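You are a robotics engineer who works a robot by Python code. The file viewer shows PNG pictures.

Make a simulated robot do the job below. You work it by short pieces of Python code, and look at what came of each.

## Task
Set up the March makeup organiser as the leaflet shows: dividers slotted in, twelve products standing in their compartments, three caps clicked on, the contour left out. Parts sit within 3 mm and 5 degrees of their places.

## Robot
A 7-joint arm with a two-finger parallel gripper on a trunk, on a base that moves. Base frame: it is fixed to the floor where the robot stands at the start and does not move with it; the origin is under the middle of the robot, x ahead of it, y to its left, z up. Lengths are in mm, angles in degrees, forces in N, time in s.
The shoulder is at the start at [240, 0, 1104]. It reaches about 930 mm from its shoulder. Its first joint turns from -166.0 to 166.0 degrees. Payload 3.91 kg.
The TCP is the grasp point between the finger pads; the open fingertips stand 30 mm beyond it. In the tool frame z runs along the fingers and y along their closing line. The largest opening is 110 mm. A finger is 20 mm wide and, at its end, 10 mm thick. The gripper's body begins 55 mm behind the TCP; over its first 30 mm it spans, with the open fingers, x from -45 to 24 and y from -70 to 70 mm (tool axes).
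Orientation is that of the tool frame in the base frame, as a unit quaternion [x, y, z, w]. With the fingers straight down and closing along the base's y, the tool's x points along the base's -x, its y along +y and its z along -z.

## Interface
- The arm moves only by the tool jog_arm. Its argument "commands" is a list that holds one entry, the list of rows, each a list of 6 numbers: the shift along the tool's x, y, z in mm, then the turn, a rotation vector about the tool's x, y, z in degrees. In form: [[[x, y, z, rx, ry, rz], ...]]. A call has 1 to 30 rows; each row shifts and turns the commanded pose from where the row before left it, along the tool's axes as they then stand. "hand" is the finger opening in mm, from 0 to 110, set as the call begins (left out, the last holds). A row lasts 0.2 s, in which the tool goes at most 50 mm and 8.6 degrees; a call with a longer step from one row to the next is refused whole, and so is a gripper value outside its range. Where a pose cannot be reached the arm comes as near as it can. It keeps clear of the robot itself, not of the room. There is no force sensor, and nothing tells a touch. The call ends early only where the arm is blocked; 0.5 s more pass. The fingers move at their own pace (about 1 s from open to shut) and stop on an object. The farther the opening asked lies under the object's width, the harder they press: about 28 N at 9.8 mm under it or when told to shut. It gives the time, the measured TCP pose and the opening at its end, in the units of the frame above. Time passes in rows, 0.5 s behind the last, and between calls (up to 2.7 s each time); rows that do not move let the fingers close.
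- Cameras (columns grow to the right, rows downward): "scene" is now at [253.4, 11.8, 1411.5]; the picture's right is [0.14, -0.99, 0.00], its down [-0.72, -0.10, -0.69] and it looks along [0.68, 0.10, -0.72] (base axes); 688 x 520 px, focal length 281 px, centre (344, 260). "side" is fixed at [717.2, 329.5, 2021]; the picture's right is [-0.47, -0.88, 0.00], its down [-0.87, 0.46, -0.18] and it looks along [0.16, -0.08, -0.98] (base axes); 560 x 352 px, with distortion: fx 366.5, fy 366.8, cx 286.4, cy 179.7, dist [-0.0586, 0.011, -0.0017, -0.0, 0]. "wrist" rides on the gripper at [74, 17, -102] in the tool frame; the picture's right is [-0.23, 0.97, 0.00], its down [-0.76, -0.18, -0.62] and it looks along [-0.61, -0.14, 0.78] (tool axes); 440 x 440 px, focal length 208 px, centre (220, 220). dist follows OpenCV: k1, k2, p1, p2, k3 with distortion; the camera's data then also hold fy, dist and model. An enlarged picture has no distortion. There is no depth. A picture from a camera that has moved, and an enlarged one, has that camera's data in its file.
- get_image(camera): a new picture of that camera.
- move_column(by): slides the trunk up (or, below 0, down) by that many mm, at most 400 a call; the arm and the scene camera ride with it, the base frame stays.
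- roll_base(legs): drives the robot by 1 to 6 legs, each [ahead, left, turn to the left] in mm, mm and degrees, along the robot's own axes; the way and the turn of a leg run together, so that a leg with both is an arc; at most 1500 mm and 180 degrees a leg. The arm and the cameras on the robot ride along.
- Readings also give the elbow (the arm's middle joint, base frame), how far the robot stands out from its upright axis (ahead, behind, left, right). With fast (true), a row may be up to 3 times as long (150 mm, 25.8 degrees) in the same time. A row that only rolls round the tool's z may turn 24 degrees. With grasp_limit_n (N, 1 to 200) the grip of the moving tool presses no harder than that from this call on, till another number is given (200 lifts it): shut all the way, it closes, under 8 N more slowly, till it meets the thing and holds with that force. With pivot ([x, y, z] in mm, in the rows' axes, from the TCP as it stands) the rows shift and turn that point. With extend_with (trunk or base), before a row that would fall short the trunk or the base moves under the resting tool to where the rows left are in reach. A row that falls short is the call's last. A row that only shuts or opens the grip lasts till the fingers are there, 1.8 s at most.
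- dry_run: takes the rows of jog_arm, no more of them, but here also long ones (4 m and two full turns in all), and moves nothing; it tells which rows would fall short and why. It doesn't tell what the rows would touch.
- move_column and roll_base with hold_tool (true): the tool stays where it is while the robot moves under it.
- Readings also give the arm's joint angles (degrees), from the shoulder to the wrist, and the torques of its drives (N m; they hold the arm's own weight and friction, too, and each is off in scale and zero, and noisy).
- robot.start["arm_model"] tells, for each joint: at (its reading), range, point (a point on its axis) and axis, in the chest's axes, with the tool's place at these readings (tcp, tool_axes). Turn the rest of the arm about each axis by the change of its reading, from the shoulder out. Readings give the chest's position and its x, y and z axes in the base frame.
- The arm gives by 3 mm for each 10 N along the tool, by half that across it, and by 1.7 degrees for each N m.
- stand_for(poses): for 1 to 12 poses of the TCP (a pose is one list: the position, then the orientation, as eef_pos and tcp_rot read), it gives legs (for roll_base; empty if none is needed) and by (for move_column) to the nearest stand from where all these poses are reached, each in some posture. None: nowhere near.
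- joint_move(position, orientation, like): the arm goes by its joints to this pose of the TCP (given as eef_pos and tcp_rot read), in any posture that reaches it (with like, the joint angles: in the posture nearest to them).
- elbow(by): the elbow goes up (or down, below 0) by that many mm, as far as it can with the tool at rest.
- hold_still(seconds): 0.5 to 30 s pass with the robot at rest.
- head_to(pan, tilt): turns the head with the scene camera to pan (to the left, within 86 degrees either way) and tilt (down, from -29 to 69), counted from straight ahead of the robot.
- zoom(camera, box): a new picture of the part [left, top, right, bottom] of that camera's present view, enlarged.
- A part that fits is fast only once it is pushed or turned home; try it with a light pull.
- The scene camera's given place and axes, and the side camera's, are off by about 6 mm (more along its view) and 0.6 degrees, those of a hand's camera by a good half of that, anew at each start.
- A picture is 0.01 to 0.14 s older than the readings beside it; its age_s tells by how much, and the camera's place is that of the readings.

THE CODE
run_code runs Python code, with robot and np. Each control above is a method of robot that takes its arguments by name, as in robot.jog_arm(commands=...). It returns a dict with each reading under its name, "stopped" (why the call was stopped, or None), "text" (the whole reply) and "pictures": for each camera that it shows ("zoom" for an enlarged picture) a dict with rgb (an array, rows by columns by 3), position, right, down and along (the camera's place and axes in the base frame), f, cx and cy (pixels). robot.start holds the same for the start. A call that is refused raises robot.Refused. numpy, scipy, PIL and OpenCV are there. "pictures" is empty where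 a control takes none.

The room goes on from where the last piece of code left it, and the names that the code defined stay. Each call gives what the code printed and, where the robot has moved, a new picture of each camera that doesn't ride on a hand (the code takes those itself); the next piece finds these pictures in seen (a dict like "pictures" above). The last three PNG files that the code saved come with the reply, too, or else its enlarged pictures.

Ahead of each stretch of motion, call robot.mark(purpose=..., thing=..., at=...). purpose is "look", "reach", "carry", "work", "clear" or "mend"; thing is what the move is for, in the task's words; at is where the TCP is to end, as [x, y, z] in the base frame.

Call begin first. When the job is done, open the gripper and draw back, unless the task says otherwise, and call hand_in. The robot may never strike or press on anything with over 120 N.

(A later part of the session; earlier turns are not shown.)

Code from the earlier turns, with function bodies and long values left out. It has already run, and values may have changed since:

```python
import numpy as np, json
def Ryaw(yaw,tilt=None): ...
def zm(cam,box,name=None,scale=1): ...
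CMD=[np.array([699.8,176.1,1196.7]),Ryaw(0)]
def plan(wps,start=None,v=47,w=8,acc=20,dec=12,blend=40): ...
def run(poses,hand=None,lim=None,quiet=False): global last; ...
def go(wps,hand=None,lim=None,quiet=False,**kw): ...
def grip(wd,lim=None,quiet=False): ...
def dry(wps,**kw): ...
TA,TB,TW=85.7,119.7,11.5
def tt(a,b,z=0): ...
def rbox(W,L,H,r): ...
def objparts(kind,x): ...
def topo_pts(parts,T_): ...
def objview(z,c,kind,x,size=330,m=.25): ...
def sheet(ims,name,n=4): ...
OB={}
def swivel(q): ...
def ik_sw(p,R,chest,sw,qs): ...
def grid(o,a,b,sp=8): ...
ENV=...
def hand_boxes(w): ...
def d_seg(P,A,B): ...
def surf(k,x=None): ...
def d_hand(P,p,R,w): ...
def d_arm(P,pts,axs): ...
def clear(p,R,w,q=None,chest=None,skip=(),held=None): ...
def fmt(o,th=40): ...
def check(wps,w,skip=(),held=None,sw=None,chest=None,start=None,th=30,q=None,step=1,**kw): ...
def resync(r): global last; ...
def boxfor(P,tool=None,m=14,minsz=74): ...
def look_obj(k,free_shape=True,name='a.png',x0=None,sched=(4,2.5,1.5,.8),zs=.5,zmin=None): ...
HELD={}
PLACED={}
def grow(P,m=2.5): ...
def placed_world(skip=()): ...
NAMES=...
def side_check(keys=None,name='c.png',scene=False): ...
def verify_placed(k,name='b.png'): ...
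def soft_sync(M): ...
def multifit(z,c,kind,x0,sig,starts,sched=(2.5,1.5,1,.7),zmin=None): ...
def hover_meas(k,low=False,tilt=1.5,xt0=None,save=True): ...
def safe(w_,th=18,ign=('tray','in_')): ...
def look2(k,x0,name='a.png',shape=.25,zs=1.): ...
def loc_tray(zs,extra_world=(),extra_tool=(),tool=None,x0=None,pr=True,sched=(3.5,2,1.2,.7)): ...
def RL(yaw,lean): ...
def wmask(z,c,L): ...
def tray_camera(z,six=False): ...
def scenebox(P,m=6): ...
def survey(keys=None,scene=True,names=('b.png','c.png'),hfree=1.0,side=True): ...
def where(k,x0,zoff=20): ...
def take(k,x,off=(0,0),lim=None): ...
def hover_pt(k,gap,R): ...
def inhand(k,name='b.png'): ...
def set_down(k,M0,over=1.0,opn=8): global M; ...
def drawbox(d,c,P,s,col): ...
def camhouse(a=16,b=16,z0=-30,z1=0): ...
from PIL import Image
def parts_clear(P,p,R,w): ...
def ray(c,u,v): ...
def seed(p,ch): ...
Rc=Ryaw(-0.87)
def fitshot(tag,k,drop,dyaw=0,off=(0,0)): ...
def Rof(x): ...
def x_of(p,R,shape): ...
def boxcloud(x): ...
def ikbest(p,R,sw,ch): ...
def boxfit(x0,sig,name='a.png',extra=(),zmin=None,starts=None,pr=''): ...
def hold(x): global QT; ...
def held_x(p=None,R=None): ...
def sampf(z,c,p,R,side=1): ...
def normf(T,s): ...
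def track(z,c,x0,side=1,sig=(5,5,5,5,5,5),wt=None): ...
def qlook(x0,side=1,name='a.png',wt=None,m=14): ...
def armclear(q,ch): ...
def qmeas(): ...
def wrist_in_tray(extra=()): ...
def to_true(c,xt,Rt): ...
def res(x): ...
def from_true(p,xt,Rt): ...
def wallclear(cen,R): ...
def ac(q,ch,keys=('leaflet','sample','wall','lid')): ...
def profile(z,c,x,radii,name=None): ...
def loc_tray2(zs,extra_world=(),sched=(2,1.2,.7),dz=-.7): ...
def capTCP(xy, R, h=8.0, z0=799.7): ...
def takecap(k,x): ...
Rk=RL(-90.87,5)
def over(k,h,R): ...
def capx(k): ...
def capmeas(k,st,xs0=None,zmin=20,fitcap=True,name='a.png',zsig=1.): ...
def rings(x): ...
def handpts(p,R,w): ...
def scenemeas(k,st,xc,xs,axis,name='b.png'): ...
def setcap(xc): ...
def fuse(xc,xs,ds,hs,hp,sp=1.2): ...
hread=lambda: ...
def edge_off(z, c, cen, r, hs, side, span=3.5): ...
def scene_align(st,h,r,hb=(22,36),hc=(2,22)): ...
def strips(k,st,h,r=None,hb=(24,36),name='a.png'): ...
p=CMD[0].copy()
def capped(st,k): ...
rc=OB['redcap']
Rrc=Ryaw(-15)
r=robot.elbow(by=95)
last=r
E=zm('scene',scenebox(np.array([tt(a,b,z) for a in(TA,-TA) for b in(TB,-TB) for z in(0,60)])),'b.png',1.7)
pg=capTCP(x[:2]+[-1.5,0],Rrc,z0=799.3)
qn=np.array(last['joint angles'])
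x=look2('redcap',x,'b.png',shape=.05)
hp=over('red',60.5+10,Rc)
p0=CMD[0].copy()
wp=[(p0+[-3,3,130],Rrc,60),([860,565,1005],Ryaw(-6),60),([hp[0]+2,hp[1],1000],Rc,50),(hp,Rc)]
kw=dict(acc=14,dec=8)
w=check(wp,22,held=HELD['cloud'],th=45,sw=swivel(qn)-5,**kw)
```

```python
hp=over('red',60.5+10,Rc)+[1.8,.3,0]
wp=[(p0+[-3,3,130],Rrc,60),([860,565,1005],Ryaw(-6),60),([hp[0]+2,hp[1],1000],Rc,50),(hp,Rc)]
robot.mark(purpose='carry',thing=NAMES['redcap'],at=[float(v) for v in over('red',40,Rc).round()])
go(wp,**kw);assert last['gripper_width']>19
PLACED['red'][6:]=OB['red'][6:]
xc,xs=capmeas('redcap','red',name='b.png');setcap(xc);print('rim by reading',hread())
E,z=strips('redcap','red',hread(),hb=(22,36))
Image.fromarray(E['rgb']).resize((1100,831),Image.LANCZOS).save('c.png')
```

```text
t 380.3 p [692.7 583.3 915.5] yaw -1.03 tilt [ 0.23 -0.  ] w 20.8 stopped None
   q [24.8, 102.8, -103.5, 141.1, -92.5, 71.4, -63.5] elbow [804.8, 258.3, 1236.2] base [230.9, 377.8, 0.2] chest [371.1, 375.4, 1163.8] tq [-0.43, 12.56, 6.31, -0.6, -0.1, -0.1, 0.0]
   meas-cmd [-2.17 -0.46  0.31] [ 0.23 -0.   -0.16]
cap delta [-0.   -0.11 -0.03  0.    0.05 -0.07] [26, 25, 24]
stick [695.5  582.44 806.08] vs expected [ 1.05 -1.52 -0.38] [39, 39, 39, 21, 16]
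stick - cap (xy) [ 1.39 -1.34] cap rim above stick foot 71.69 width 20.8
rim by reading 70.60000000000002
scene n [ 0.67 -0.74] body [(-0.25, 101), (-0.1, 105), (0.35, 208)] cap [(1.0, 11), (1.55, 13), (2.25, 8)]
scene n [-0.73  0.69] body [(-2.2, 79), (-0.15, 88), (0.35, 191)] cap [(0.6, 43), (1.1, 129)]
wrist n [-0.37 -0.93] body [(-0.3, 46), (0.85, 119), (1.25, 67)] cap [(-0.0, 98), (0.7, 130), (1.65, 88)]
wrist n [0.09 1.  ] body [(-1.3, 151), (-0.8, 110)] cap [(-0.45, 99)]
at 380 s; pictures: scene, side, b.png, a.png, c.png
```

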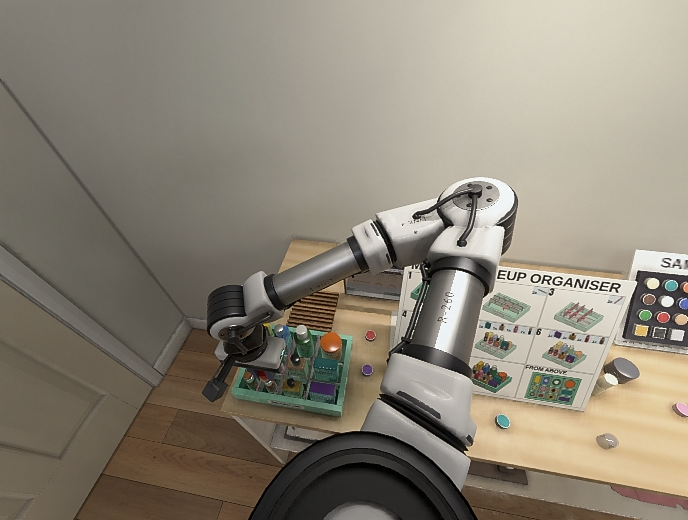

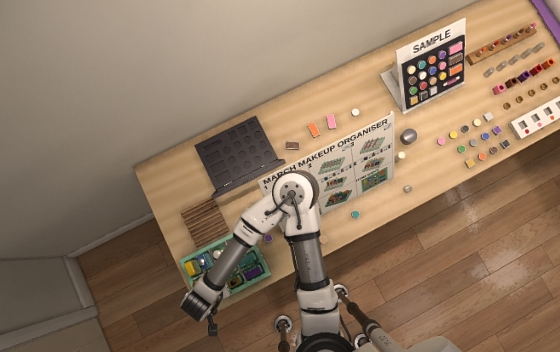

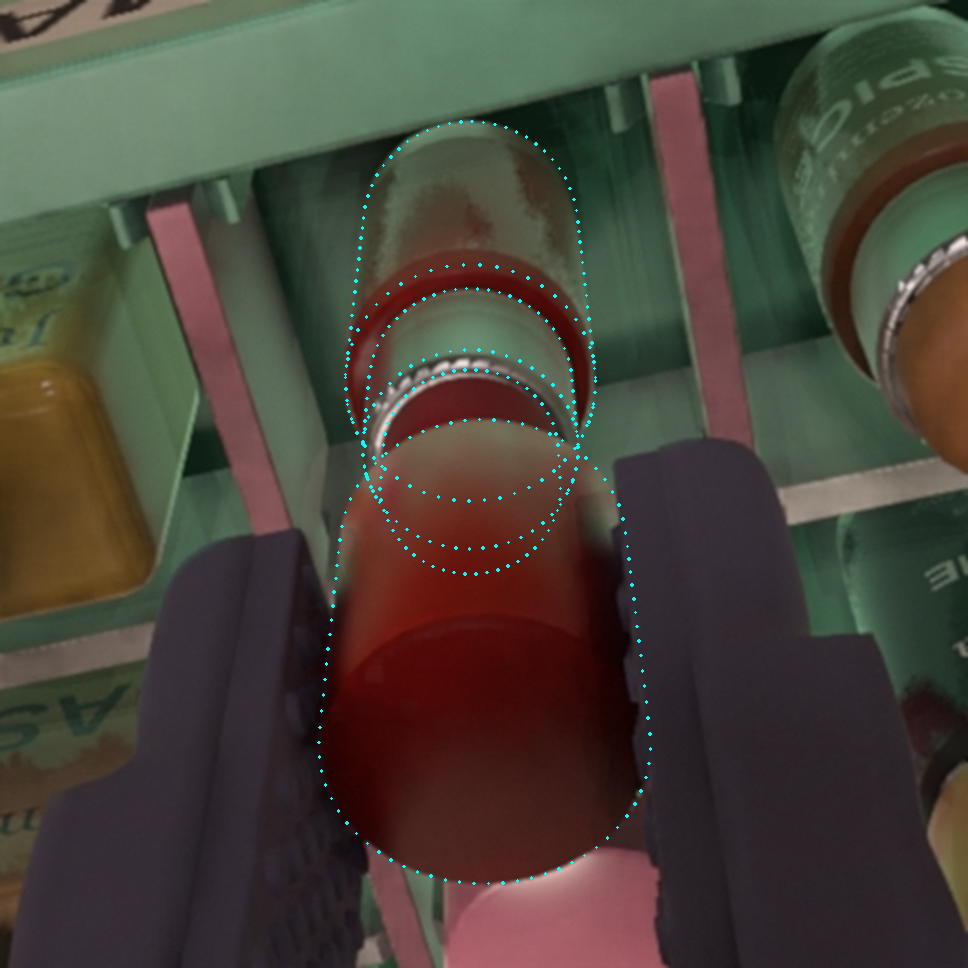

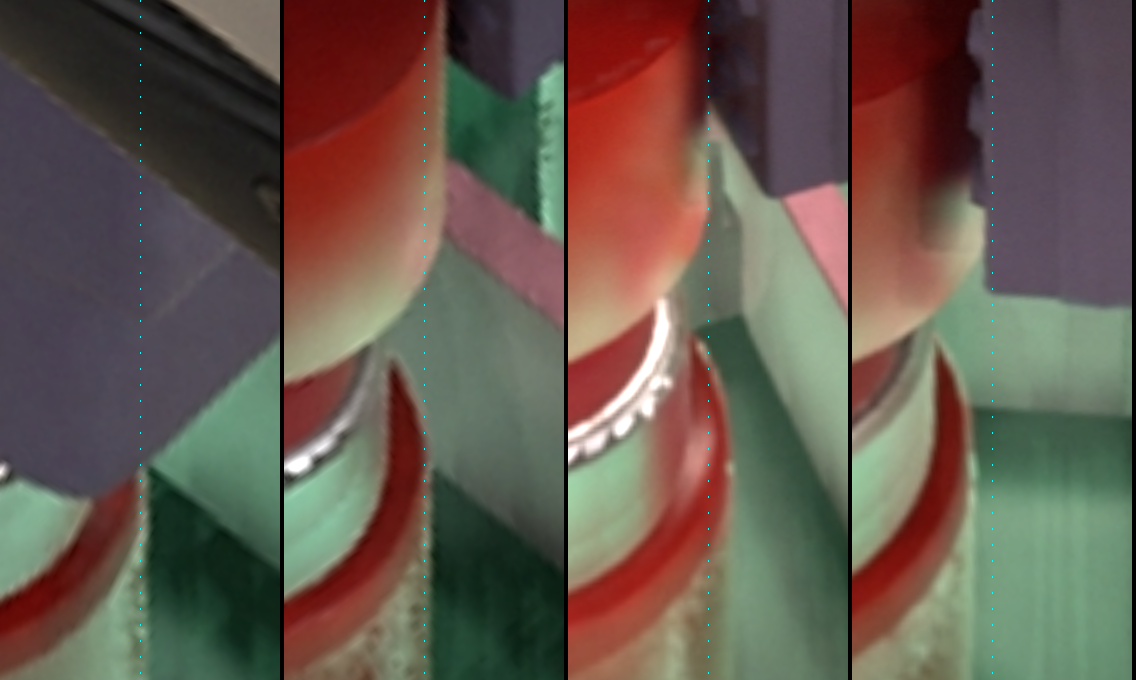

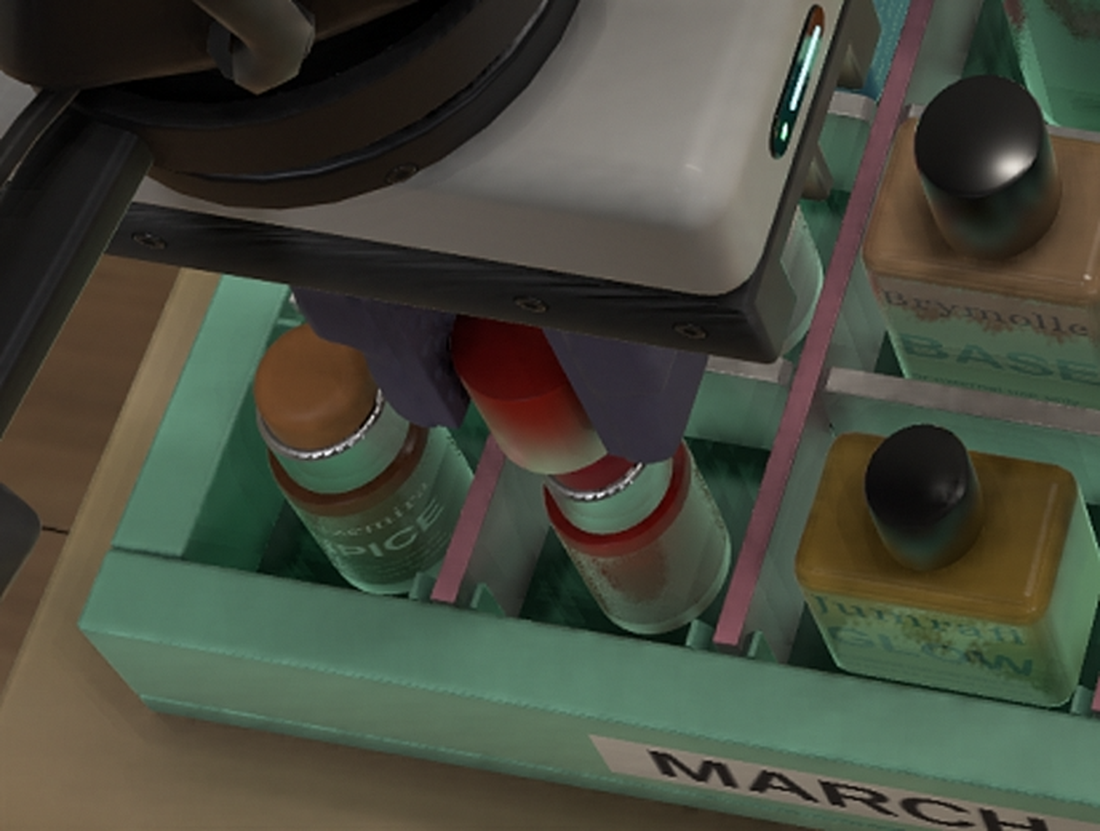

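```python
p=CMD[0].copy();d=np.array([.5,-1.1,0]);dz=hread()-55.3
run([(p+d*f+[0,0,-dz*g],Rc) for f,g in ((.7,.12),(1,.36),(1,.62),(1,.86),(1,1))]);print('rim by reading',hread())
E,z=strips('redcap','red',hread(),hb=(22,36))
```

```text
t 381.7 p [693.1 581.8 900.9] yaw -1.03 tilt [ 0.34 -0.  ] w 20.8 stopped None
   q [24.5, 101.7, -106.2, 141.0, -95.3, 70.6, -63.0] elbow [808.7, 260.9, 1225.2] base [231.0, 377.8, 0.2] chest [371.0, 375.4, 1163.8] tq [-0.63, 11.15, 6.08, -0.14, 0.02, -0.12, 0.02]
   meas-cmd [-2.27 -0.86  1.01] [ 0.34 -0.   -0.16]
rim by reading 56.0
scene n [ 0.67 -0.74] body [(1.15, 4), (1.65, 4), (2.25, 3)] cap [(1.3, 14), (1.85, 16), (2.25, 16)]
scene n [-0.73  0.69] body [(-0.25, 88), (0.3, 217)] cap [(-1.3, 67), (-0.75, 129)]
wrist n [-0.37 -0.93] body [(-2.25, 47), (-1.45, 140), (-1.05, 83)] cap [(-0.05, 208), (1.75, 91)]
wrist n [0.09 1.  ] body [(-1.05, 67), (1.1, 122), (1.65, 96)] cap [(-0.5, 98)]
at 382 s; pictures: scene, side, a.png
```

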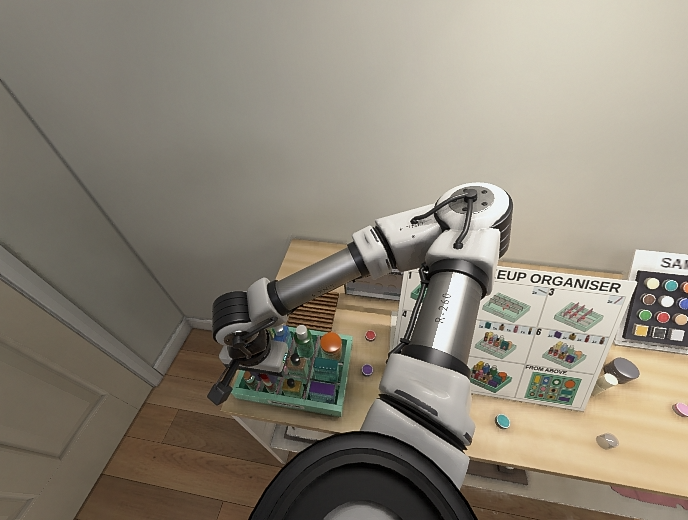

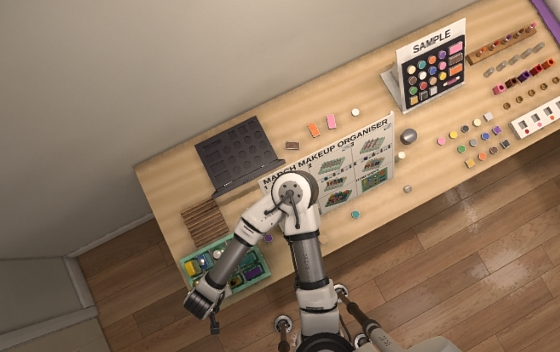

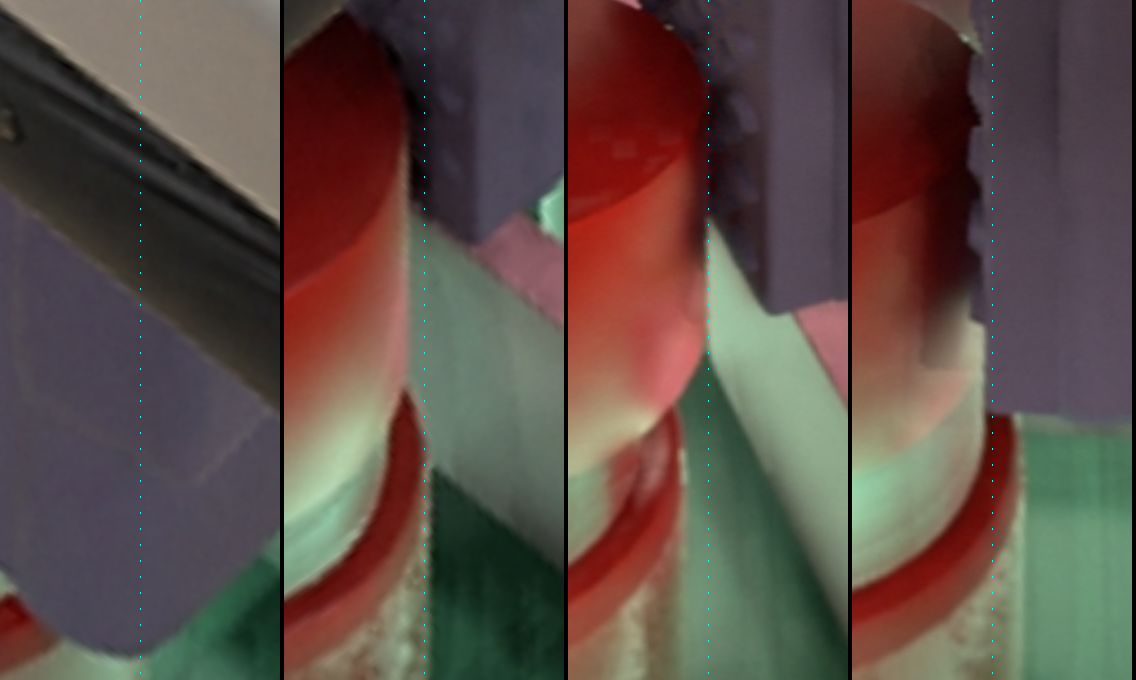

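```python
p=CMD[0].copy();d=np.array([.1,1.3,0])
run([(p+d+[0,0,-.8],Rc),(p+d+[0,0,-1.8],Rc)]);print('rim by reading',hread())
E,z=strips('redcap','red',hread(),hb=(22,36))
```

```text
t 382.2 p [693.5 583.6 898.6] yaw -1.03 tilt [ 0.23 -0.  ] w 20.8 stopped None
   q [24.1, 101.6, -106.3, 140.6, -95.4, 70.6, -63.0] elbow [809.3, 264.6, 1226.0] base [231.0, 377.8, 0.2] chest [371.1, 375.5, 1163.8] tq [-0.3, 12.49, 5.95, -0.6, 0.06, -0.05, -0.09]
   meas-cmd [-1.97 -0.36  0.51] [ 0.23 -0.   -0.16]
rim by reading 53.700000000000045
scene n [ 0.67 -0.74] body [(0.6, 4), (0.9, 3), (2.25, 9)] cap [(1.65, 13), (2.0, 14), (2.2, 14)]
scene n [-0.73  0.69] body [(-2.2, 75), (-0.2, 98), (0.3, 232)] cap [(-0.95, 32), (-0.35, 44), (0.1, 99)]
wrist n [-0.37 -0.93] body [(-0.05, 82), (0.65, 149), (1.05, 92)] cap [(-0.0, 73), (1.5, 84), (2.25, 57)]
wrist n [0.09 1.  ] body [(-0.85, 142), (-0.35, 131)] cap [(-0.45, 98)]
at 382 s; pictures: scene, side, a.png
```

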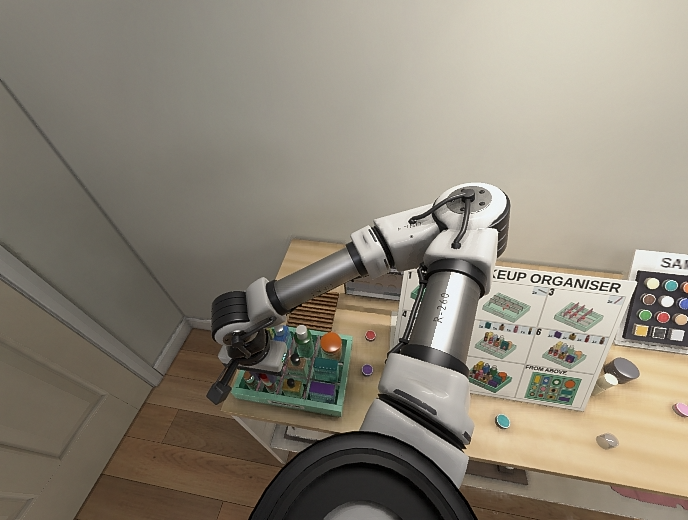

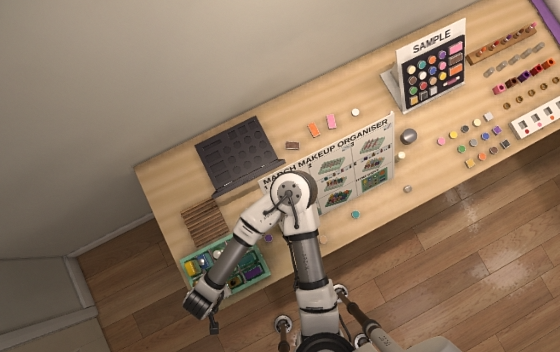

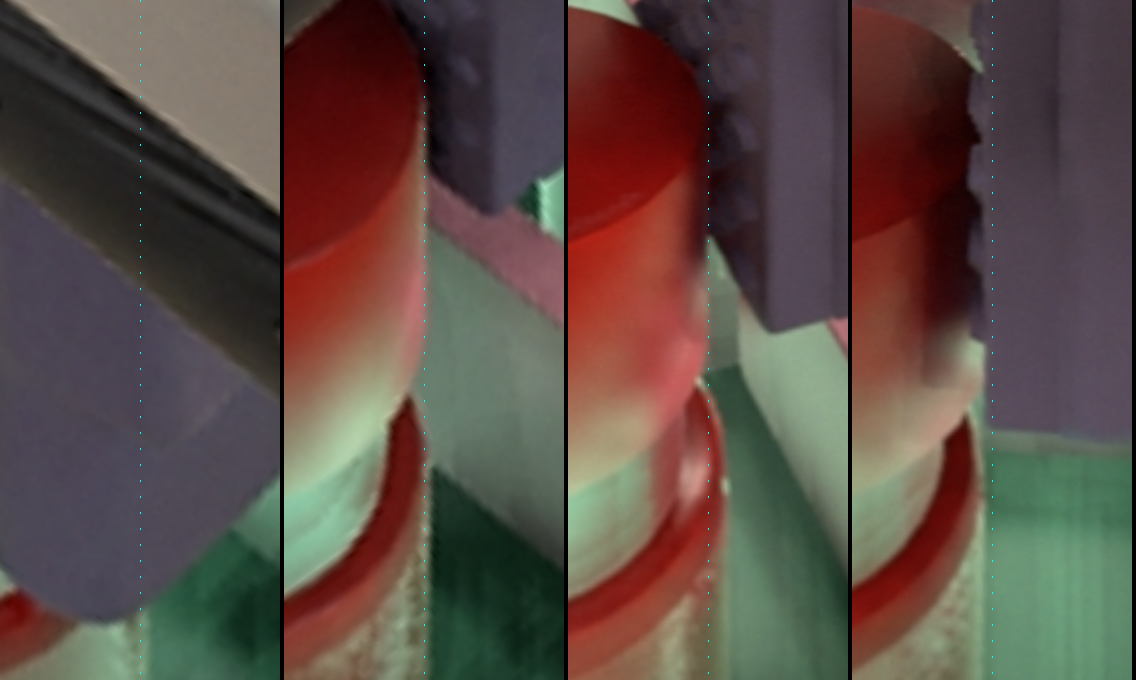

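```python
robot.mark(purpose='work',thing=NAMES['redcap'],at=[float(v) for v in (CMD[0]-[0,0,14]).round()])
p=CMD[0].copy();d=np.array([-.45,-.25,0])
run([(p+d+[0,0,-z_],Rc) for z_ in (1,3,6.5)]);print('rim by reading',hread())
if hread()<49.5:
    run([(p+d+[0,0,-z_],Rc) for z_ in (10,13.5,16.5,19.5)]);print('rim by reading',hread())
E,z=strips('redcap','red',hread(),hb=(22,34))
Image.fromarray(E['rgb']).resize((1100,831),Image.LANCZOS).save('b.png');Image.fromarray(z['rgb']).resize((800,800),Image.LANCZOS).save('c.png')
```

```text
t 383.1 p [694.5 583.  892.1] yaw -1.03 tilt [ 0.23 -0.  ] w 20.8 stopped None
   q [23.9, 101.0, -107.5, 140.4, -96.6, 70.2, -62.7] elbow [810.0, 265.6, 1219.9] base [231.0, 377.8, 0.2] chest [371.1, 375.5, 1163.8] tq [0.1, 11.9, 6.26, 0.11, -0.11, -0.12, 0.01]
   meas-cmd [-0.52 -0.71  0.51] [ 0.23 -0.   -0.16]
rim by reading 47.200000000000045
t 384.2 p [692.9 582.9 884.7] yaw -0.92 tilt [ 0.34 -0.  ] w 20.8 stopped None
   q [23.6, 100.4, -108.9, 140.2, -98.1, 69.8, -62.5] elbow [810.8, 262.5, 1217.8] base [231.0, 377.8, 0.2] chest [370.8, 374.9, 1164.6] tq [-0.26, 9.71, 0.7, -1.35, 0.01, -0.04, -0.09]
   meas-cmd [-2.12 -0.81  6.11] [ 0.34 -0.   -0.05]
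rim by reading 39.80000000000007
scene n [ 0.67 -0.74] body [(1.3, 4), (1.75, 4), (2.25, 8)] cap [(0.8, 16), (2.1, 27), (2.2, 27)]
scene n [-0.72  0.69] body [(-0.85, 79), (0.45, 204)] cap [(-0.1, 49), (0.3, 77)]
wrist n [-0.37 -0.93] body [(-1.65, 49), (-0.15, 130), (0.2, 95)] cap [(-0.7, 61), (0.05, 129), (1.55, 49)]
wrist n [0.09 1.  ] body [(-1.55, 75), (-0.45, 143)] cap [(-0.45, 113)]
at 384 s; pictures: scene, side, a.png, b.png, c.png
```

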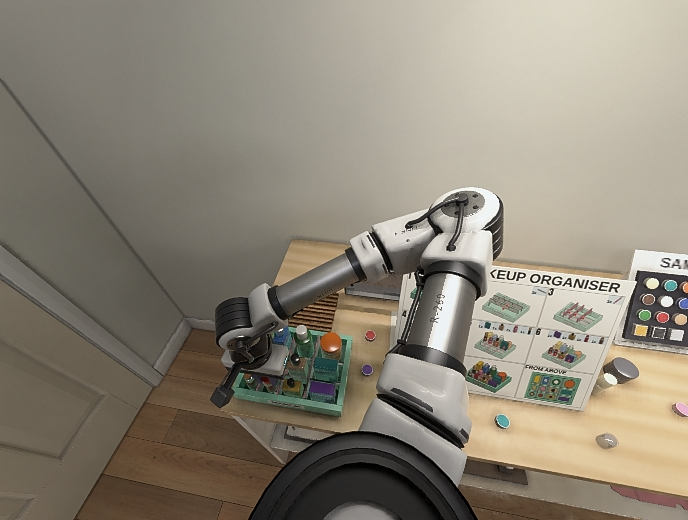

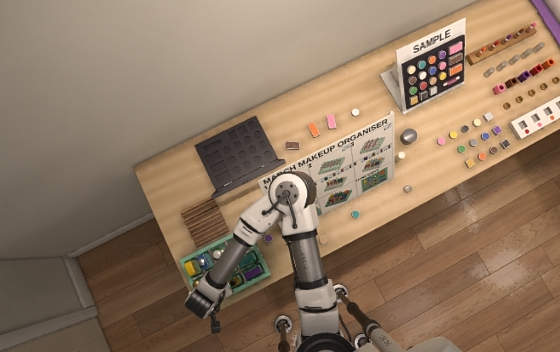

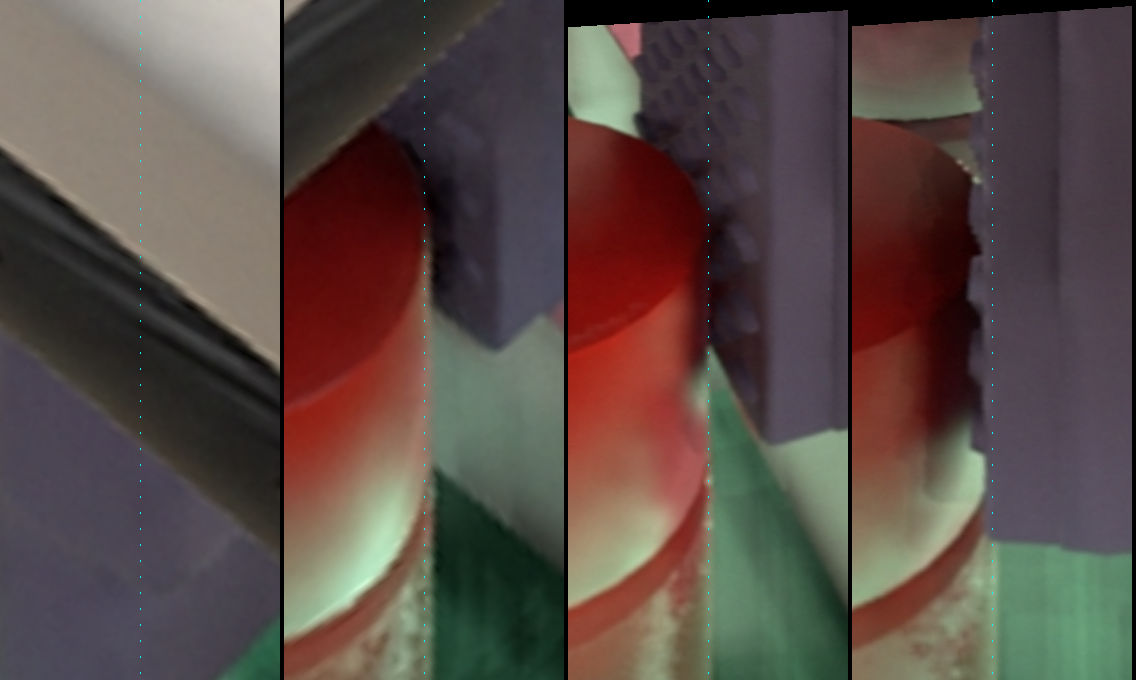

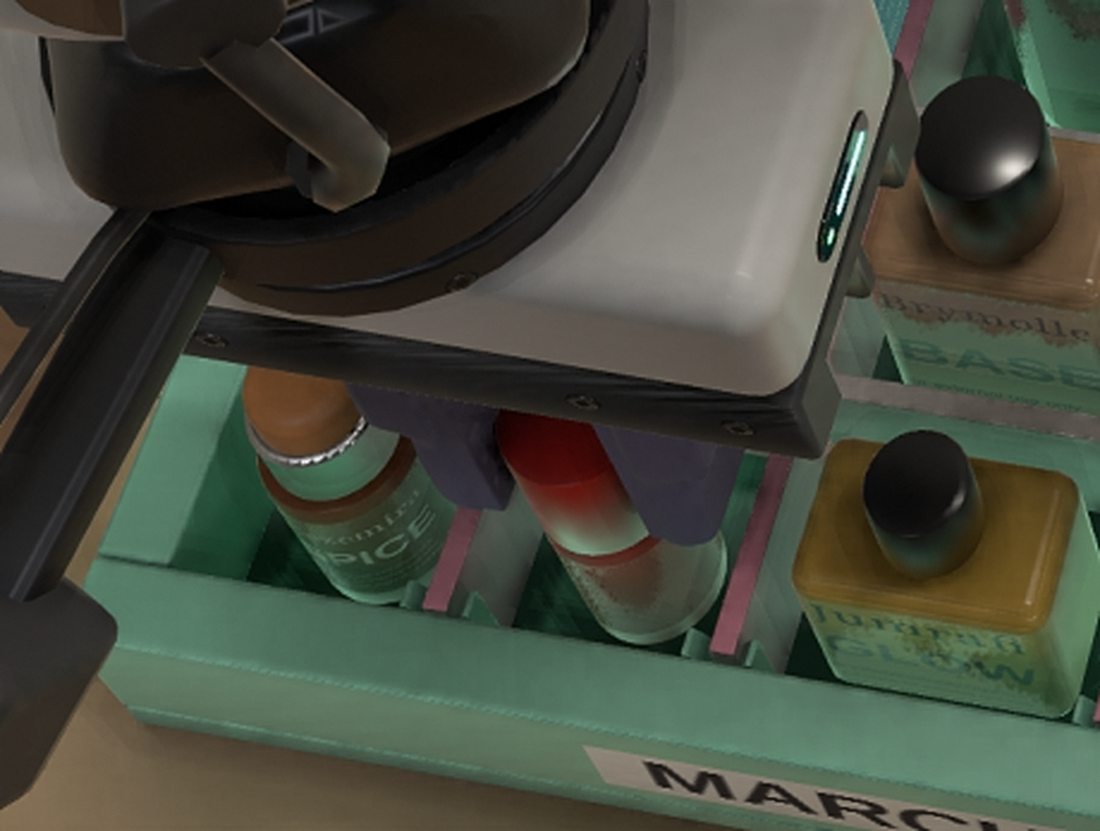

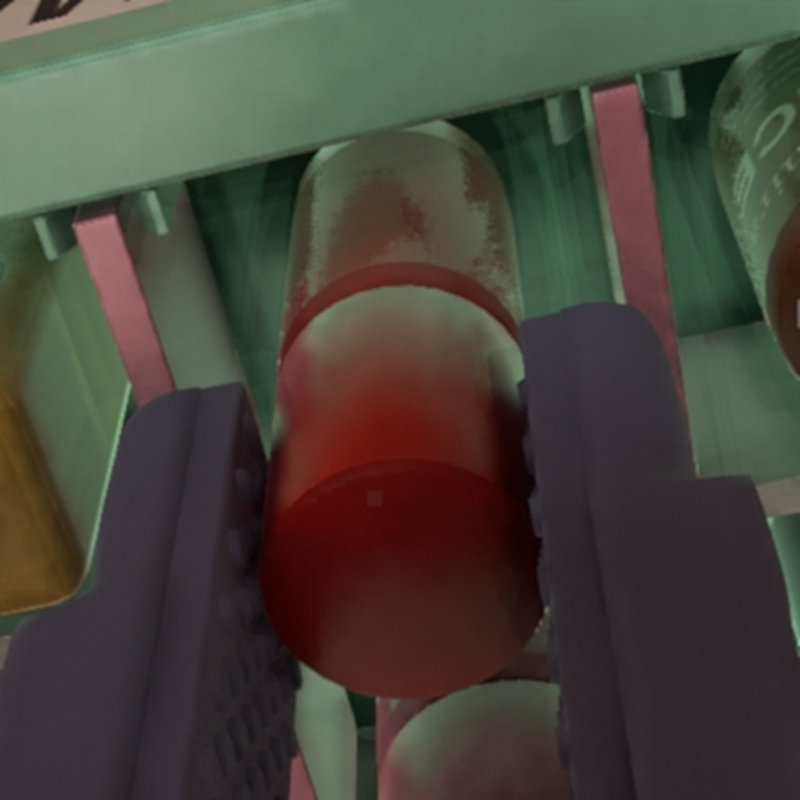

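```python
p=CMD[0].copy()
run([(p+[0,0,z_],Rc) for z_ in (4,8.5,11.5)]);print('rim by reading',hread())
E,z=strips('redcap','red',40,hb=(26,36))
Image.fromarray(E['rgb']).resize((1100,831),Image.LANCZOS).save('b.png');Image.fromarray(z['rgb']).resize((800,800),Image.LANCZOS).save('c.png')
```

```text
t 385.0 p [692.8 584.2 889.5] yaw -1.03 tilt [ 0.34 -0.  ] w 20.8 stopped None
   q [23.8, 100.9, -107.9, 140.5, -97.0, 70.1, -62.5] elbow [809.2, 262.9, 1221.3] base [231.0, 377.8, 0.2] chest [371.3, 375.2, 1163.2] tq [0.27, 12.24, 5.79, 0.27, 0.16, 0.01, 0.02]
   meas-cmd [-2.22  0.49 -0.59] [ 0.34 -0.   -0.16]
rim by reading 44.60000000000002
scene n [ 0.67 -0.74] body [(1.75, 6), (2.05, 7), (2.25, 7)] cap [(1.15, 11), (1.65, 11), (2.2, 12)]
scene n [-0.73  0.69] body [(-1.65, 84), (-0.85, 83), (0.3, 225)] cap [(-1.85, 20), (-0.75, 26), (0.2, 61)]
wrist n [-0.37 -0.93] body [(-1.1, 38), (-0.1, 103), (0.2, 108)] cap [(0.05, 117), (1.35, 85), (2.25, 62)]
wrist n [0.09 1.  ] body [(-1.65, 69), (-0.45, 131)] cap [(-0.45, 118)]
at 385 s; pictures: scene, side, a.png, b.png, c.png
```

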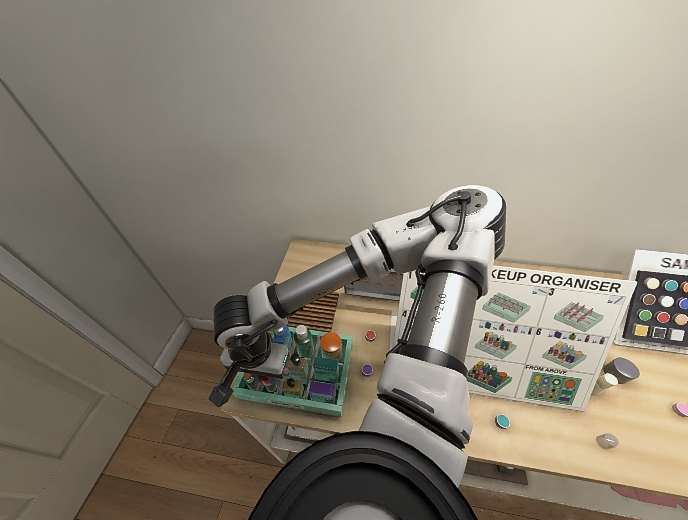

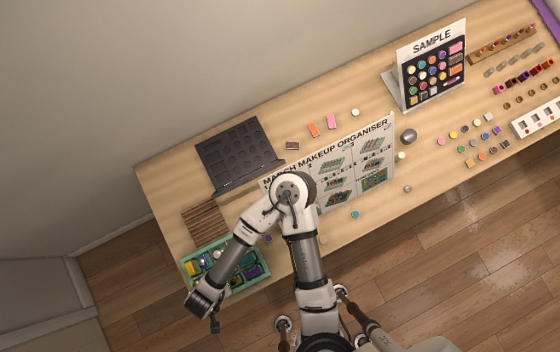

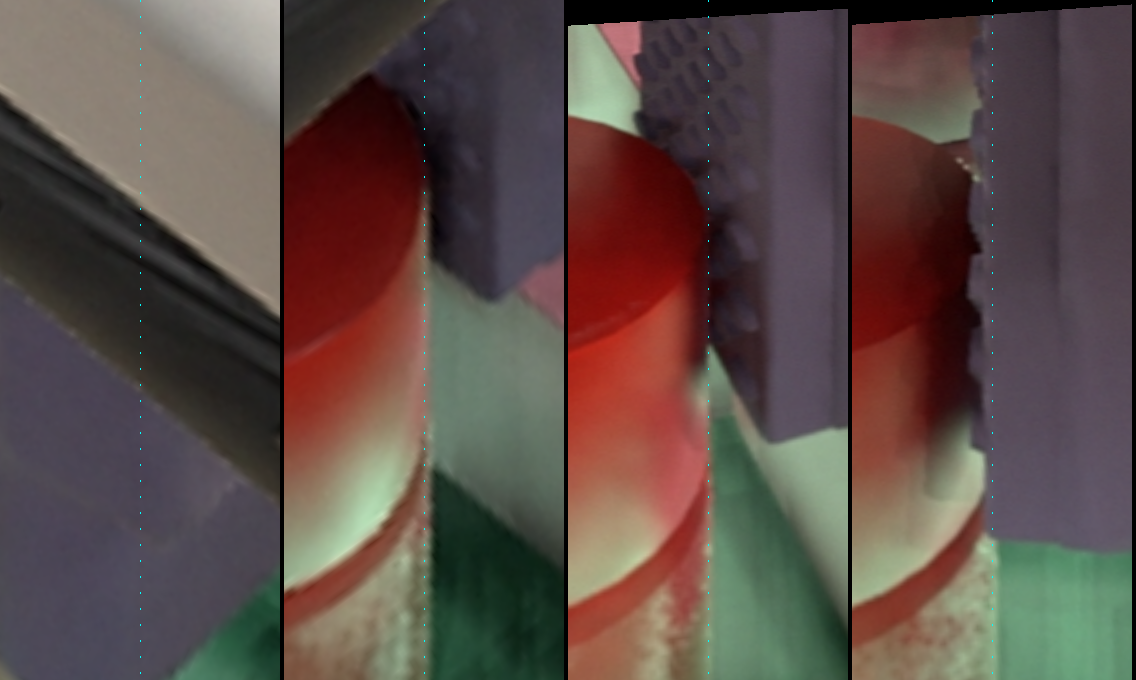

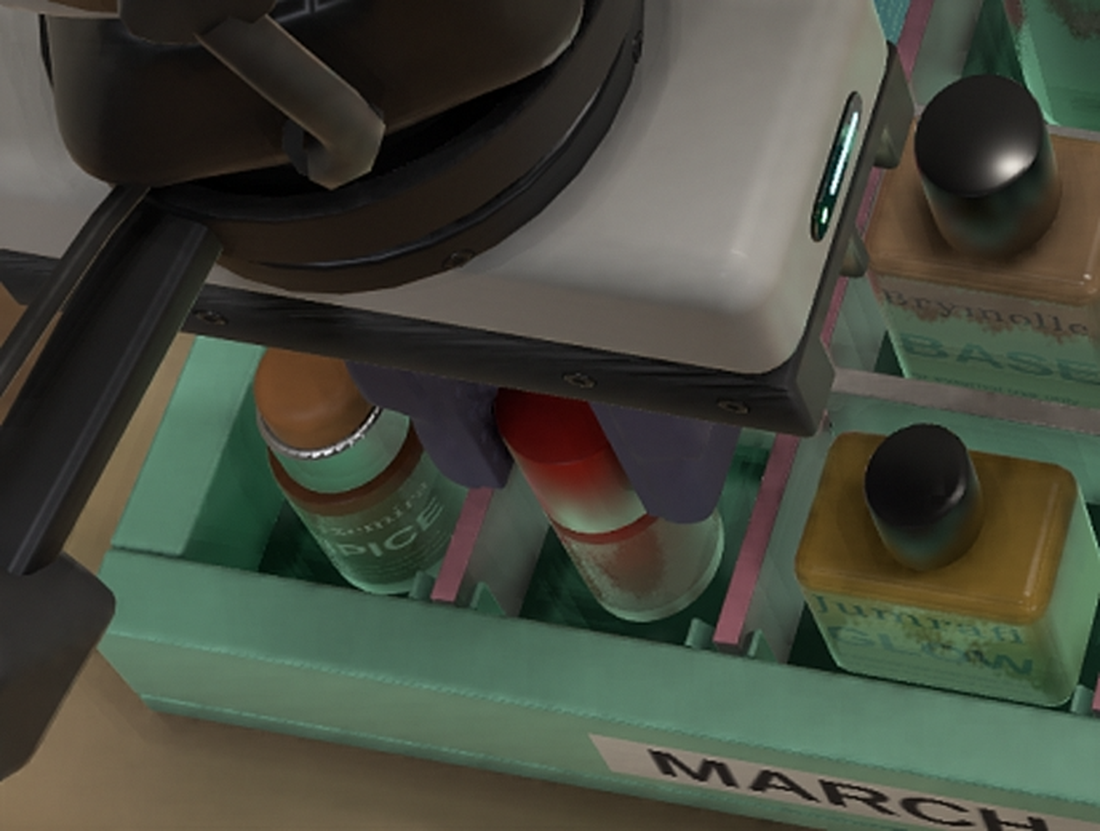

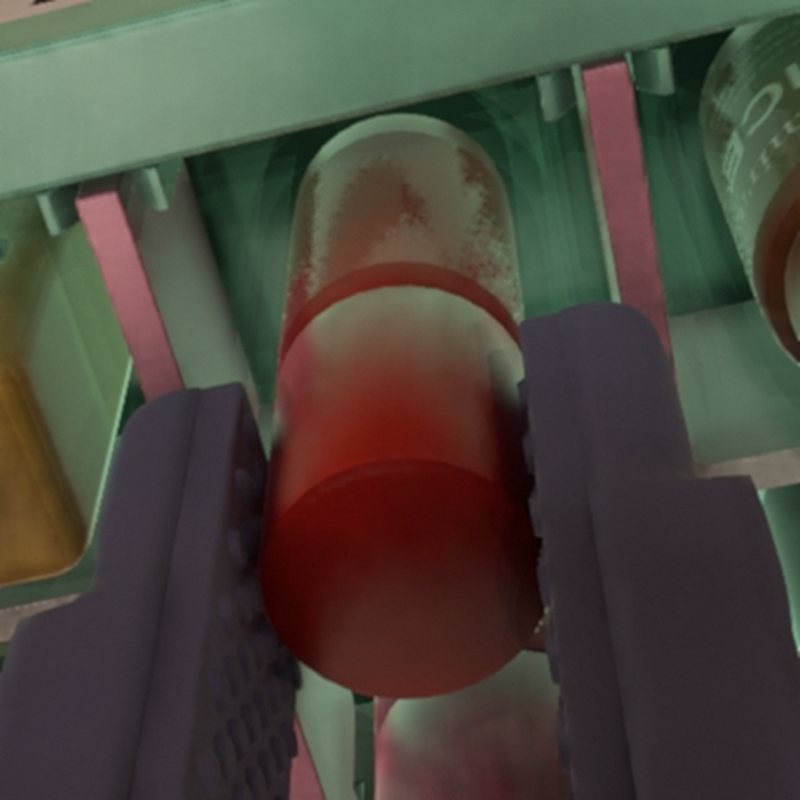

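```python
p=CMD[0].copy()
run([(p+[0,-.3,-3],Rc),(p+[0,-.4,-6.0],Rc)]);print('rim by reading',hread())
robot.mark(purpose='clear',thing=NAMES['redcap'],at=[float(v) for v in (CMD[0]+[0,0,70]).round()])
grip(30,quiet=True);capped('red','redcap')
cl=OB['clearcap'];Rcl=Ryaw(-48);pg=capTCP(cl,Rcl);p0=CMD[0].copy()
wp=[(p0+[0,0,85],Rc,40),([775,470,1015],Ryaw(-14),60),([775,260,1015],Ryaw(-30),70),([cl[0]+6,cl[1]+20,965],Rcl,55),(pg+[0,0,62],Rcl)];kw=dict(acc=12,dec=10)
w=check(wp,30,skip=('in_red',),th=45,**kw);w=check(wp,30,skip=('in_red',),th=45,sw=3,**kw)
r=dry(wp,**kw)
```

```text
t 385.7 p [693.6 584.  885.9] yaw -1.03 tilt [0.23 0.11] w 20.8 stopped None
   q [23.5, 100.5, -108.7, 140.2, -97.7, 69.8, -62.5] elbow [811.4, 264.2, 1218.0] base [231.0, 377.8, 0.2] chest [371.2, 375.2, 1163.4] tq [0.09, 11.83, 5.04, -0.66, -0.17, -0.16, -0.09]
   meas-cmd [-1.42  0.69  1.81] [ 0.23  0.11 -0.16]
rim by reading 41.0
23 rows; sw 17 ikerr 0.0 qmin [  24.   98. -108.   96.  -97.   70. -150.] qmax [114. 109. -85. 142. -74.  78. -63.] {'hand-in_brown': 8, 'hand-in_glow': 12, 'hand-in_base': 19, 'hand-in_cheek': 21, 'hand-tray': 22, 'hand-in_masc': 23, 'hand-clearcap': 43}
23 rows; sw 3 ikerr 0.0 qmin [  27.   88. -103.   96. -101.   83. -150.] qmax [115.  96. -81. 142. -79.  91. -65.] {'hand-in_brown': 8, 'hand-in_glow': 12, 'hand-in_base': 19, 'hand-in_cheek': 21, 'hand-tray': 22, 'hand-in_masc': 23, 'hand-clearcap': 43, 'arm-leaflet': 45}
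23 rows
every row is in reach
at 387 s; pictures: scene, side
```

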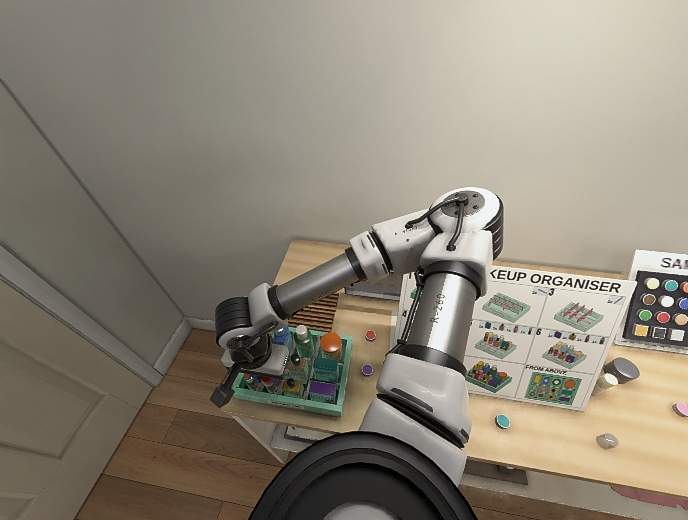

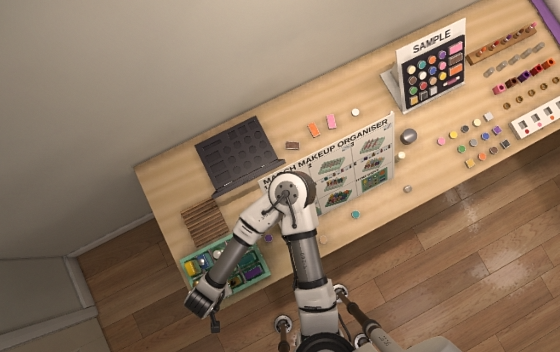

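```python
import inspect
print(CMD, kw)
for w in wp: print(w[0] if isinstance(w,(list,tuple)) else w)
print(pg, cl)
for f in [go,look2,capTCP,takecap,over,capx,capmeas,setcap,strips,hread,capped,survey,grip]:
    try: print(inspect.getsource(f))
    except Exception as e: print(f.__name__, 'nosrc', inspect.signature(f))
```

```text
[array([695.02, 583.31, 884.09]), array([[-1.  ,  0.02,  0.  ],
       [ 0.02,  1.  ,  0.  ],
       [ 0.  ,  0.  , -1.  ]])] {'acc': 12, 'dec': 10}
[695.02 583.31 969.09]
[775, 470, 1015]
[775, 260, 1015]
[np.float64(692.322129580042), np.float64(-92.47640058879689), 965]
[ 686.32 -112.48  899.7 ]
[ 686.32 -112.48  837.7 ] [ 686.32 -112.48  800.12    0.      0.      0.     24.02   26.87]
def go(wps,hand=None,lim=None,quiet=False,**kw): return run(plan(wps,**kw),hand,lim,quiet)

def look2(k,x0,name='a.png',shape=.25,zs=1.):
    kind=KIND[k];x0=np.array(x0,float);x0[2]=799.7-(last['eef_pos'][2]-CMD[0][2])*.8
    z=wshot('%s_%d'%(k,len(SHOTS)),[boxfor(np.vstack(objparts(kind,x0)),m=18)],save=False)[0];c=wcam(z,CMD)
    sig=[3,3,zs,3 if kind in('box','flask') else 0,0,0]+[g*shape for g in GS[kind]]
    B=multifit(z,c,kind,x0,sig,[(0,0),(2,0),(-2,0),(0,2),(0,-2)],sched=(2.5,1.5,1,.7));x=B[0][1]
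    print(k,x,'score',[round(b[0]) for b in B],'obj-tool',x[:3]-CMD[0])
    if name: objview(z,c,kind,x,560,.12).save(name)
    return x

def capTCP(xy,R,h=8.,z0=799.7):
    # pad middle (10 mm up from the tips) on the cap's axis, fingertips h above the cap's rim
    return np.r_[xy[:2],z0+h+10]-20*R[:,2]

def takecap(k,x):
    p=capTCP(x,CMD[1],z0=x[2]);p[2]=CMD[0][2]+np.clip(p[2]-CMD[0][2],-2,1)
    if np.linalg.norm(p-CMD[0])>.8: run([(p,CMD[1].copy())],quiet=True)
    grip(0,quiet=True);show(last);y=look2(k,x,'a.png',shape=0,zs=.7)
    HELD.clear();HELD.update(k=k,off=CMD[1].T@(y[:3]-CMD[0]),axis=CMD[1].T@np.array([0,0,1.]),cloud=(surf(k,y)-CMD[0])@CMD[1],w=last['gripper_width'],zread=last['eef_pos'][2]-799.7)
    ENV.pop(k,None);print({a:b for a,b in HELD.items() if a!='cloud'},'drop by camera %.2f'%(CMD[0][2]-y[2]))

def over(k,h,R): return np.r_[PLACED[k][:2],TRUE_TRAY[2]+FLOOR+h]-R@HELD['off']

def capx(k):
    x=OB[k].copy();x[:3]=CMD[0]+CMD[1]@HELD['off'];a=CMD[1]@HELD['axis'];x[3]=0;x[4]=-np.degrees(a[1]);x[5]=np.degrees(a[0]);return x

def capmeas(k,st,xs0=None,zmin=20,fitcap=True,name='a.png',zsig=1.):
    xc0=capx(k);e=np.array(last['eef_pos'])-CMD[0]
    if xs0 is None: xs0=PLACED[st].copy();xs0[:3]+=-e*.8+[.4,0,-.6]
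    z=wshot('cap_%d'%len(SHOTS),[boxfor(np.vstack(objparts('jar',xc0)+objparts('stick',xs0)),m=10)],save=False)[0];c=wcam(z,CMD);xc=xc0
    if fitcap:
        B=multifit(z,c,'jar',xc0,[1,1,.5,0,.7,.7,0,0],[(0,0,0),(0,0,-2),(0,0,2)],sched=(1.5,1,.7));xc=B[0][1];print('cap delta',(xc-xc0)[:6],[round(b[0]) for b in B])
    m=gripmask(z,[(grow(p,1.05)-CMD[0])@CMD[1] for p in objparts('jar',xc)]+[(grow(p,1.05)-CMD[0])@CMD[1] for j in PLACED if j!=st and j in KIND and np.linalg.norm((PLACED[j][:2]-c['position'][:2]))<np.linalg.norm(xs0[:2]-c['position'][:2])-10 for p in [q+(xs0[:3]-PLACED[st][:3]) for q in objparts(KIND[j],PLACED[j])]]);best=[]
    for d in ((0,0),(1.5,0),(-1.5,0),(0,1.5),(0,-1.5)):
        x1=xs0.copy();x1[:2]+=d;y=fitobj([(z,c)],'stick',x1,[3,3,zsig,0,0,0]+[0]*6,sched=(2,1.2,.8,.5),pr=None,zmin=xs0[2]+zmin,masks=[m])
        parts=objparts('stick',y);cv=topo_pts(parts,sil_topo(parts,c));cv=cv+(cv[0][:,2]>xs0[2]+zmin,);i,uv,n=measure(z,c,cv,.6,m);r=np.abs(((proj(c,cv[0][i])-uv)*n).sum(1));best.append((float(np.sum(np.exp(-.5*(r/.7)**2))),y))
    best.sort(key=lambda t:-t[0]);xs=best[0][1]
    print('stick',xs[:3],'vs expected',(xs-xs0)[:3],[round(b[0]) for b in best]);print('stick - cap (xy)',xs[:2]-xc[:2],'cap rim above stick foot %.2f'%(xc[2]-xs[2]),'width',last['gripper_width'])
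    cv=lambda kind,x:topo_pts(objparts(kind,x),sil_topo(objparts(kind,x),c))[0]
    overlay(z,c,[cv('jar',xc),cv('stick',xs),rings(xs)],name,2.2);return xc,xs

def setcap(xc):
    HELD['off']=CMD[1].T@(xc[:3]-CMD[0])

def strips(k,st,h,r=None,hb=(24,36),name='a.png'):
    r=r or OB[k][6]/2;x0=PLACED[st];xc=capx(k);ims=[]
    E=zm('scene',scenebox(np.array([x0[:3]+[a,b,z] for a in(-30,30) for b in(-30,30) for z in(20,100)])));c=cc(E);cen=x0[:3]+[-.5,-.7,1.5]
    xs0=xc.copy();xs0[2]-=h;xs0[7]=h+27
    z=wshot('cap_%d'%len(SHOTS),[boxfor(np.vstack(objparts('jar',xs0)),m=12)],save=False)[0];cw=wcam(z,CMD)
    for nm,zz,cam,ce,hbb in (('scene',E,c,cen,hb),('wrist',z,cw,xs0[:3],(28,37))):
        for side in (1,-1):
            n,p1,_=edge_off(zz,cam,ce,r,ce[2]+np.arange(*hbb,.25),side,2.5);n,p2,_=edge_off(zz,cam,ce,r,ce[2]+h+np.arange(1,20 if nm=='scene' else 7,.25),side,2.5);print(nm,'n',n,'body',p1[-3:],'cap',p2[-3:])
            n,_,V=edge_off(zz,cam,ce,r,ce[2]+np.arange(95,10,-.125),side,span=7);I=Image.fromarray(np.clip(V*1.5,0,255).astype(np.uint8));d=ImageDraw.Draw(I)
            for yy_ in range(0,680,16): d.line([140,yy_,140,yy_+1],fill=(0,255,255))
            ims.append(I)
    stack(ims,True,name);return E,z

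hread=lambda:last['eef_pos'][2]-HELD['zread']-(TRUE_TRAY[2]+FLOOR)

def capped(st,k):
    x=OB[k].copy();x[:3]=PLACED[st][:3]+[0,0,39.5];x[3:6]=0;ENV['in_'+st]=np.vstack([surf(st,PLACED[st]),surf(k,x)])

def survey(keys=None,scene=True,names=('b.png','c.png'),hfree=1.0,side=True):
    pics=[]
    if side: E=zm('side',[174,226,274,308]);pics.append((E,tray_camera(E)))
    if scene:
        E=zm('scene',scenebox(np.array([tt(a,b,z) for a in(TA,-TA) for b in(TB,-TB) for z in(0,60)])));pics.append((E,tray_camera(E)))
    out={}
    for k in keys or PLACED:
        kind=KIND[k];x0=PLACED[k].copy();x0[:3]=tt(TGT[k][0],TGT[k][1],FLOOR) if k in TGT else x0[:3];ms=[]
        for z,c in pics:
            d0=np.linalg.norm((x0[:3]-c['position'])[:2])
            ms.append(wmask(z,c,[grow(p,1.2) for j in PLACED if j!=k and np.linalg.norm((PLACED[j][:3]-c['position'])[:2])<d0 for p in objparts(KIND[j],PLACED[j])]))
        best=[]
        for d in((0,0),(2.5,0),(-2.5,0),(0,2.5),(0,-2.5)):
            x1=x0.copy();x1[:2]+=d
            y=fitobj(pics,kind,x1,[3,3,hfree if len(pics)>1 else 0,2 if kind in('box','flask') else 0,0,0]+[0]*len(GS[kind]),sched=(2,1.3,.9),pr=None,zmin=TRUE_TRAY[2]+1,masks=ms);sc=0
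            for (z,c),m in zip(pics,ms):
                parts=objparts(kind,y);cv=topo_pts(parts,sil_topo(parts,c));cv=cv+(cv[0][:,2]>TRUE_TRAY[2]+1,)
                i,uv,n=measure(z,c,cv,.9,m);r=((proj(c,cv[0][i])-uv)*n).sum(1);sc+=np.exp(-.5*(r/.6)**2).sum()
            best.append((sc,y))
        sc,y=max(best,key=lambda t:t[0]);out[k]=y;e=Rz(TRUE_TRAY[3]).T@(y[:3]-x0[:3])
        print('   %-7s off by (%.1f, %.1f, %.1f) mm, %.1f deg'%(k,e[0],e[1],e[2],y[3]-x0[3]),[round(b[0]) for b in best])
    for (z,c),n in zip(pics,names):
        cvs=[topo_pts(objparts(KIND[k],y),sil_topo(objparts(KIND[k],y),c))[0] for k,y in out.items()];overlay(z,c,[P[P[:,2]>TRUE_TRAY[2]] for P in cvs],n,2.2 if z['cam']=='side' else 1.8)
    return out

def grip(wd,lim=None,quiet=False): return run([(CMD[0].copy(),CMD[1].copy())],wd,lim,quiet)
at 387 s; pictures: none, as the robot has not moved
```

```python
print([np.round(w[0],1) if len(w)==2 else np.round(w,1) for w in wp])
go(wp,**kw)
x=look2('clearcap',OB['clearcap'],'a.png',shape=0.25)
```

```text
Traceback (most recent call last):
  File "code181", line 2, in <module>
    print([np.round(w[0],1) if len(w)==2 else np.round(w,1) for w in wp])
                                              ~~~~~~~~^^^^^
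ValueError: setting an array element with a sequence. The requested array has an inhomogeneous shape after 1 dimensions. The detected shape was (3,) + inhomogeneous part.
at 387 s; pictures: none, as the robot has not moved
```

```python
for w in wp: print([np.round(np.array(a,float),1).tolist() if np.ndim(a)<2 else round(np.degrees(np.arctan2(-a[1,0],-a[0,0])),1) for a in w])
```

```text
[[695.0, 583.3, 969.1], np.float64(-0.9), 40.0]
[[775.0, 470.0, 1015.0], np.float64(-14.0), 60.0]
[[775.0, 260.0, 1015.0], np.float64(-30.0), 70.0]
[[692.3, -92.5, 965.0], np.float64(-48.0), 55.0]
[[686.3, -112.5, 899.7], np.float64(-48.0)]
at 387 s; pictures: none, as the robot has not moved
```

```python
P=plan(wp,**kw);print(len(P))
n1=next(i for i,(p,R) in enumerate(P) if p[2]>950)+1
robot.mark(purpose='reach',thing=NAMES['clearcap'],at=[float(v) for v in pg])
run(P,hand=None)
x=look2('clearcap',OB['clearcap'],'a.png',shape=0.25)
```

```text
23
t 391.5 p [ 686.4 -112.   898.9] yaw -48.05 tilt [ 0.16 -0.2 ] w 29.9 stopped None
   q [113.9, 91.3, -99.8, 95.6, -89.5, 80.0, -150.2] elbow [359.4, 32.4, 1165.6] base [230.9, 377.8, 0.2] chest [371.3, 375.2, 1163.3] tq [-0.52, 17.67, 8.05, -0.25, -0.08, -0.11, 0.07]
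   meas-cmd [ 0.08  0.48 -0.8 ] [ 0.16 -0.2  -0.05]
clearcap [ 687.36 -113.23  800.05    0.      0.      0.     23.94   26.48] score [79, 79, 79, 79, 79] obj-tool [  1.04  -0.76 -99.65]
at 392 s; pictures: scene, side, a.png
```

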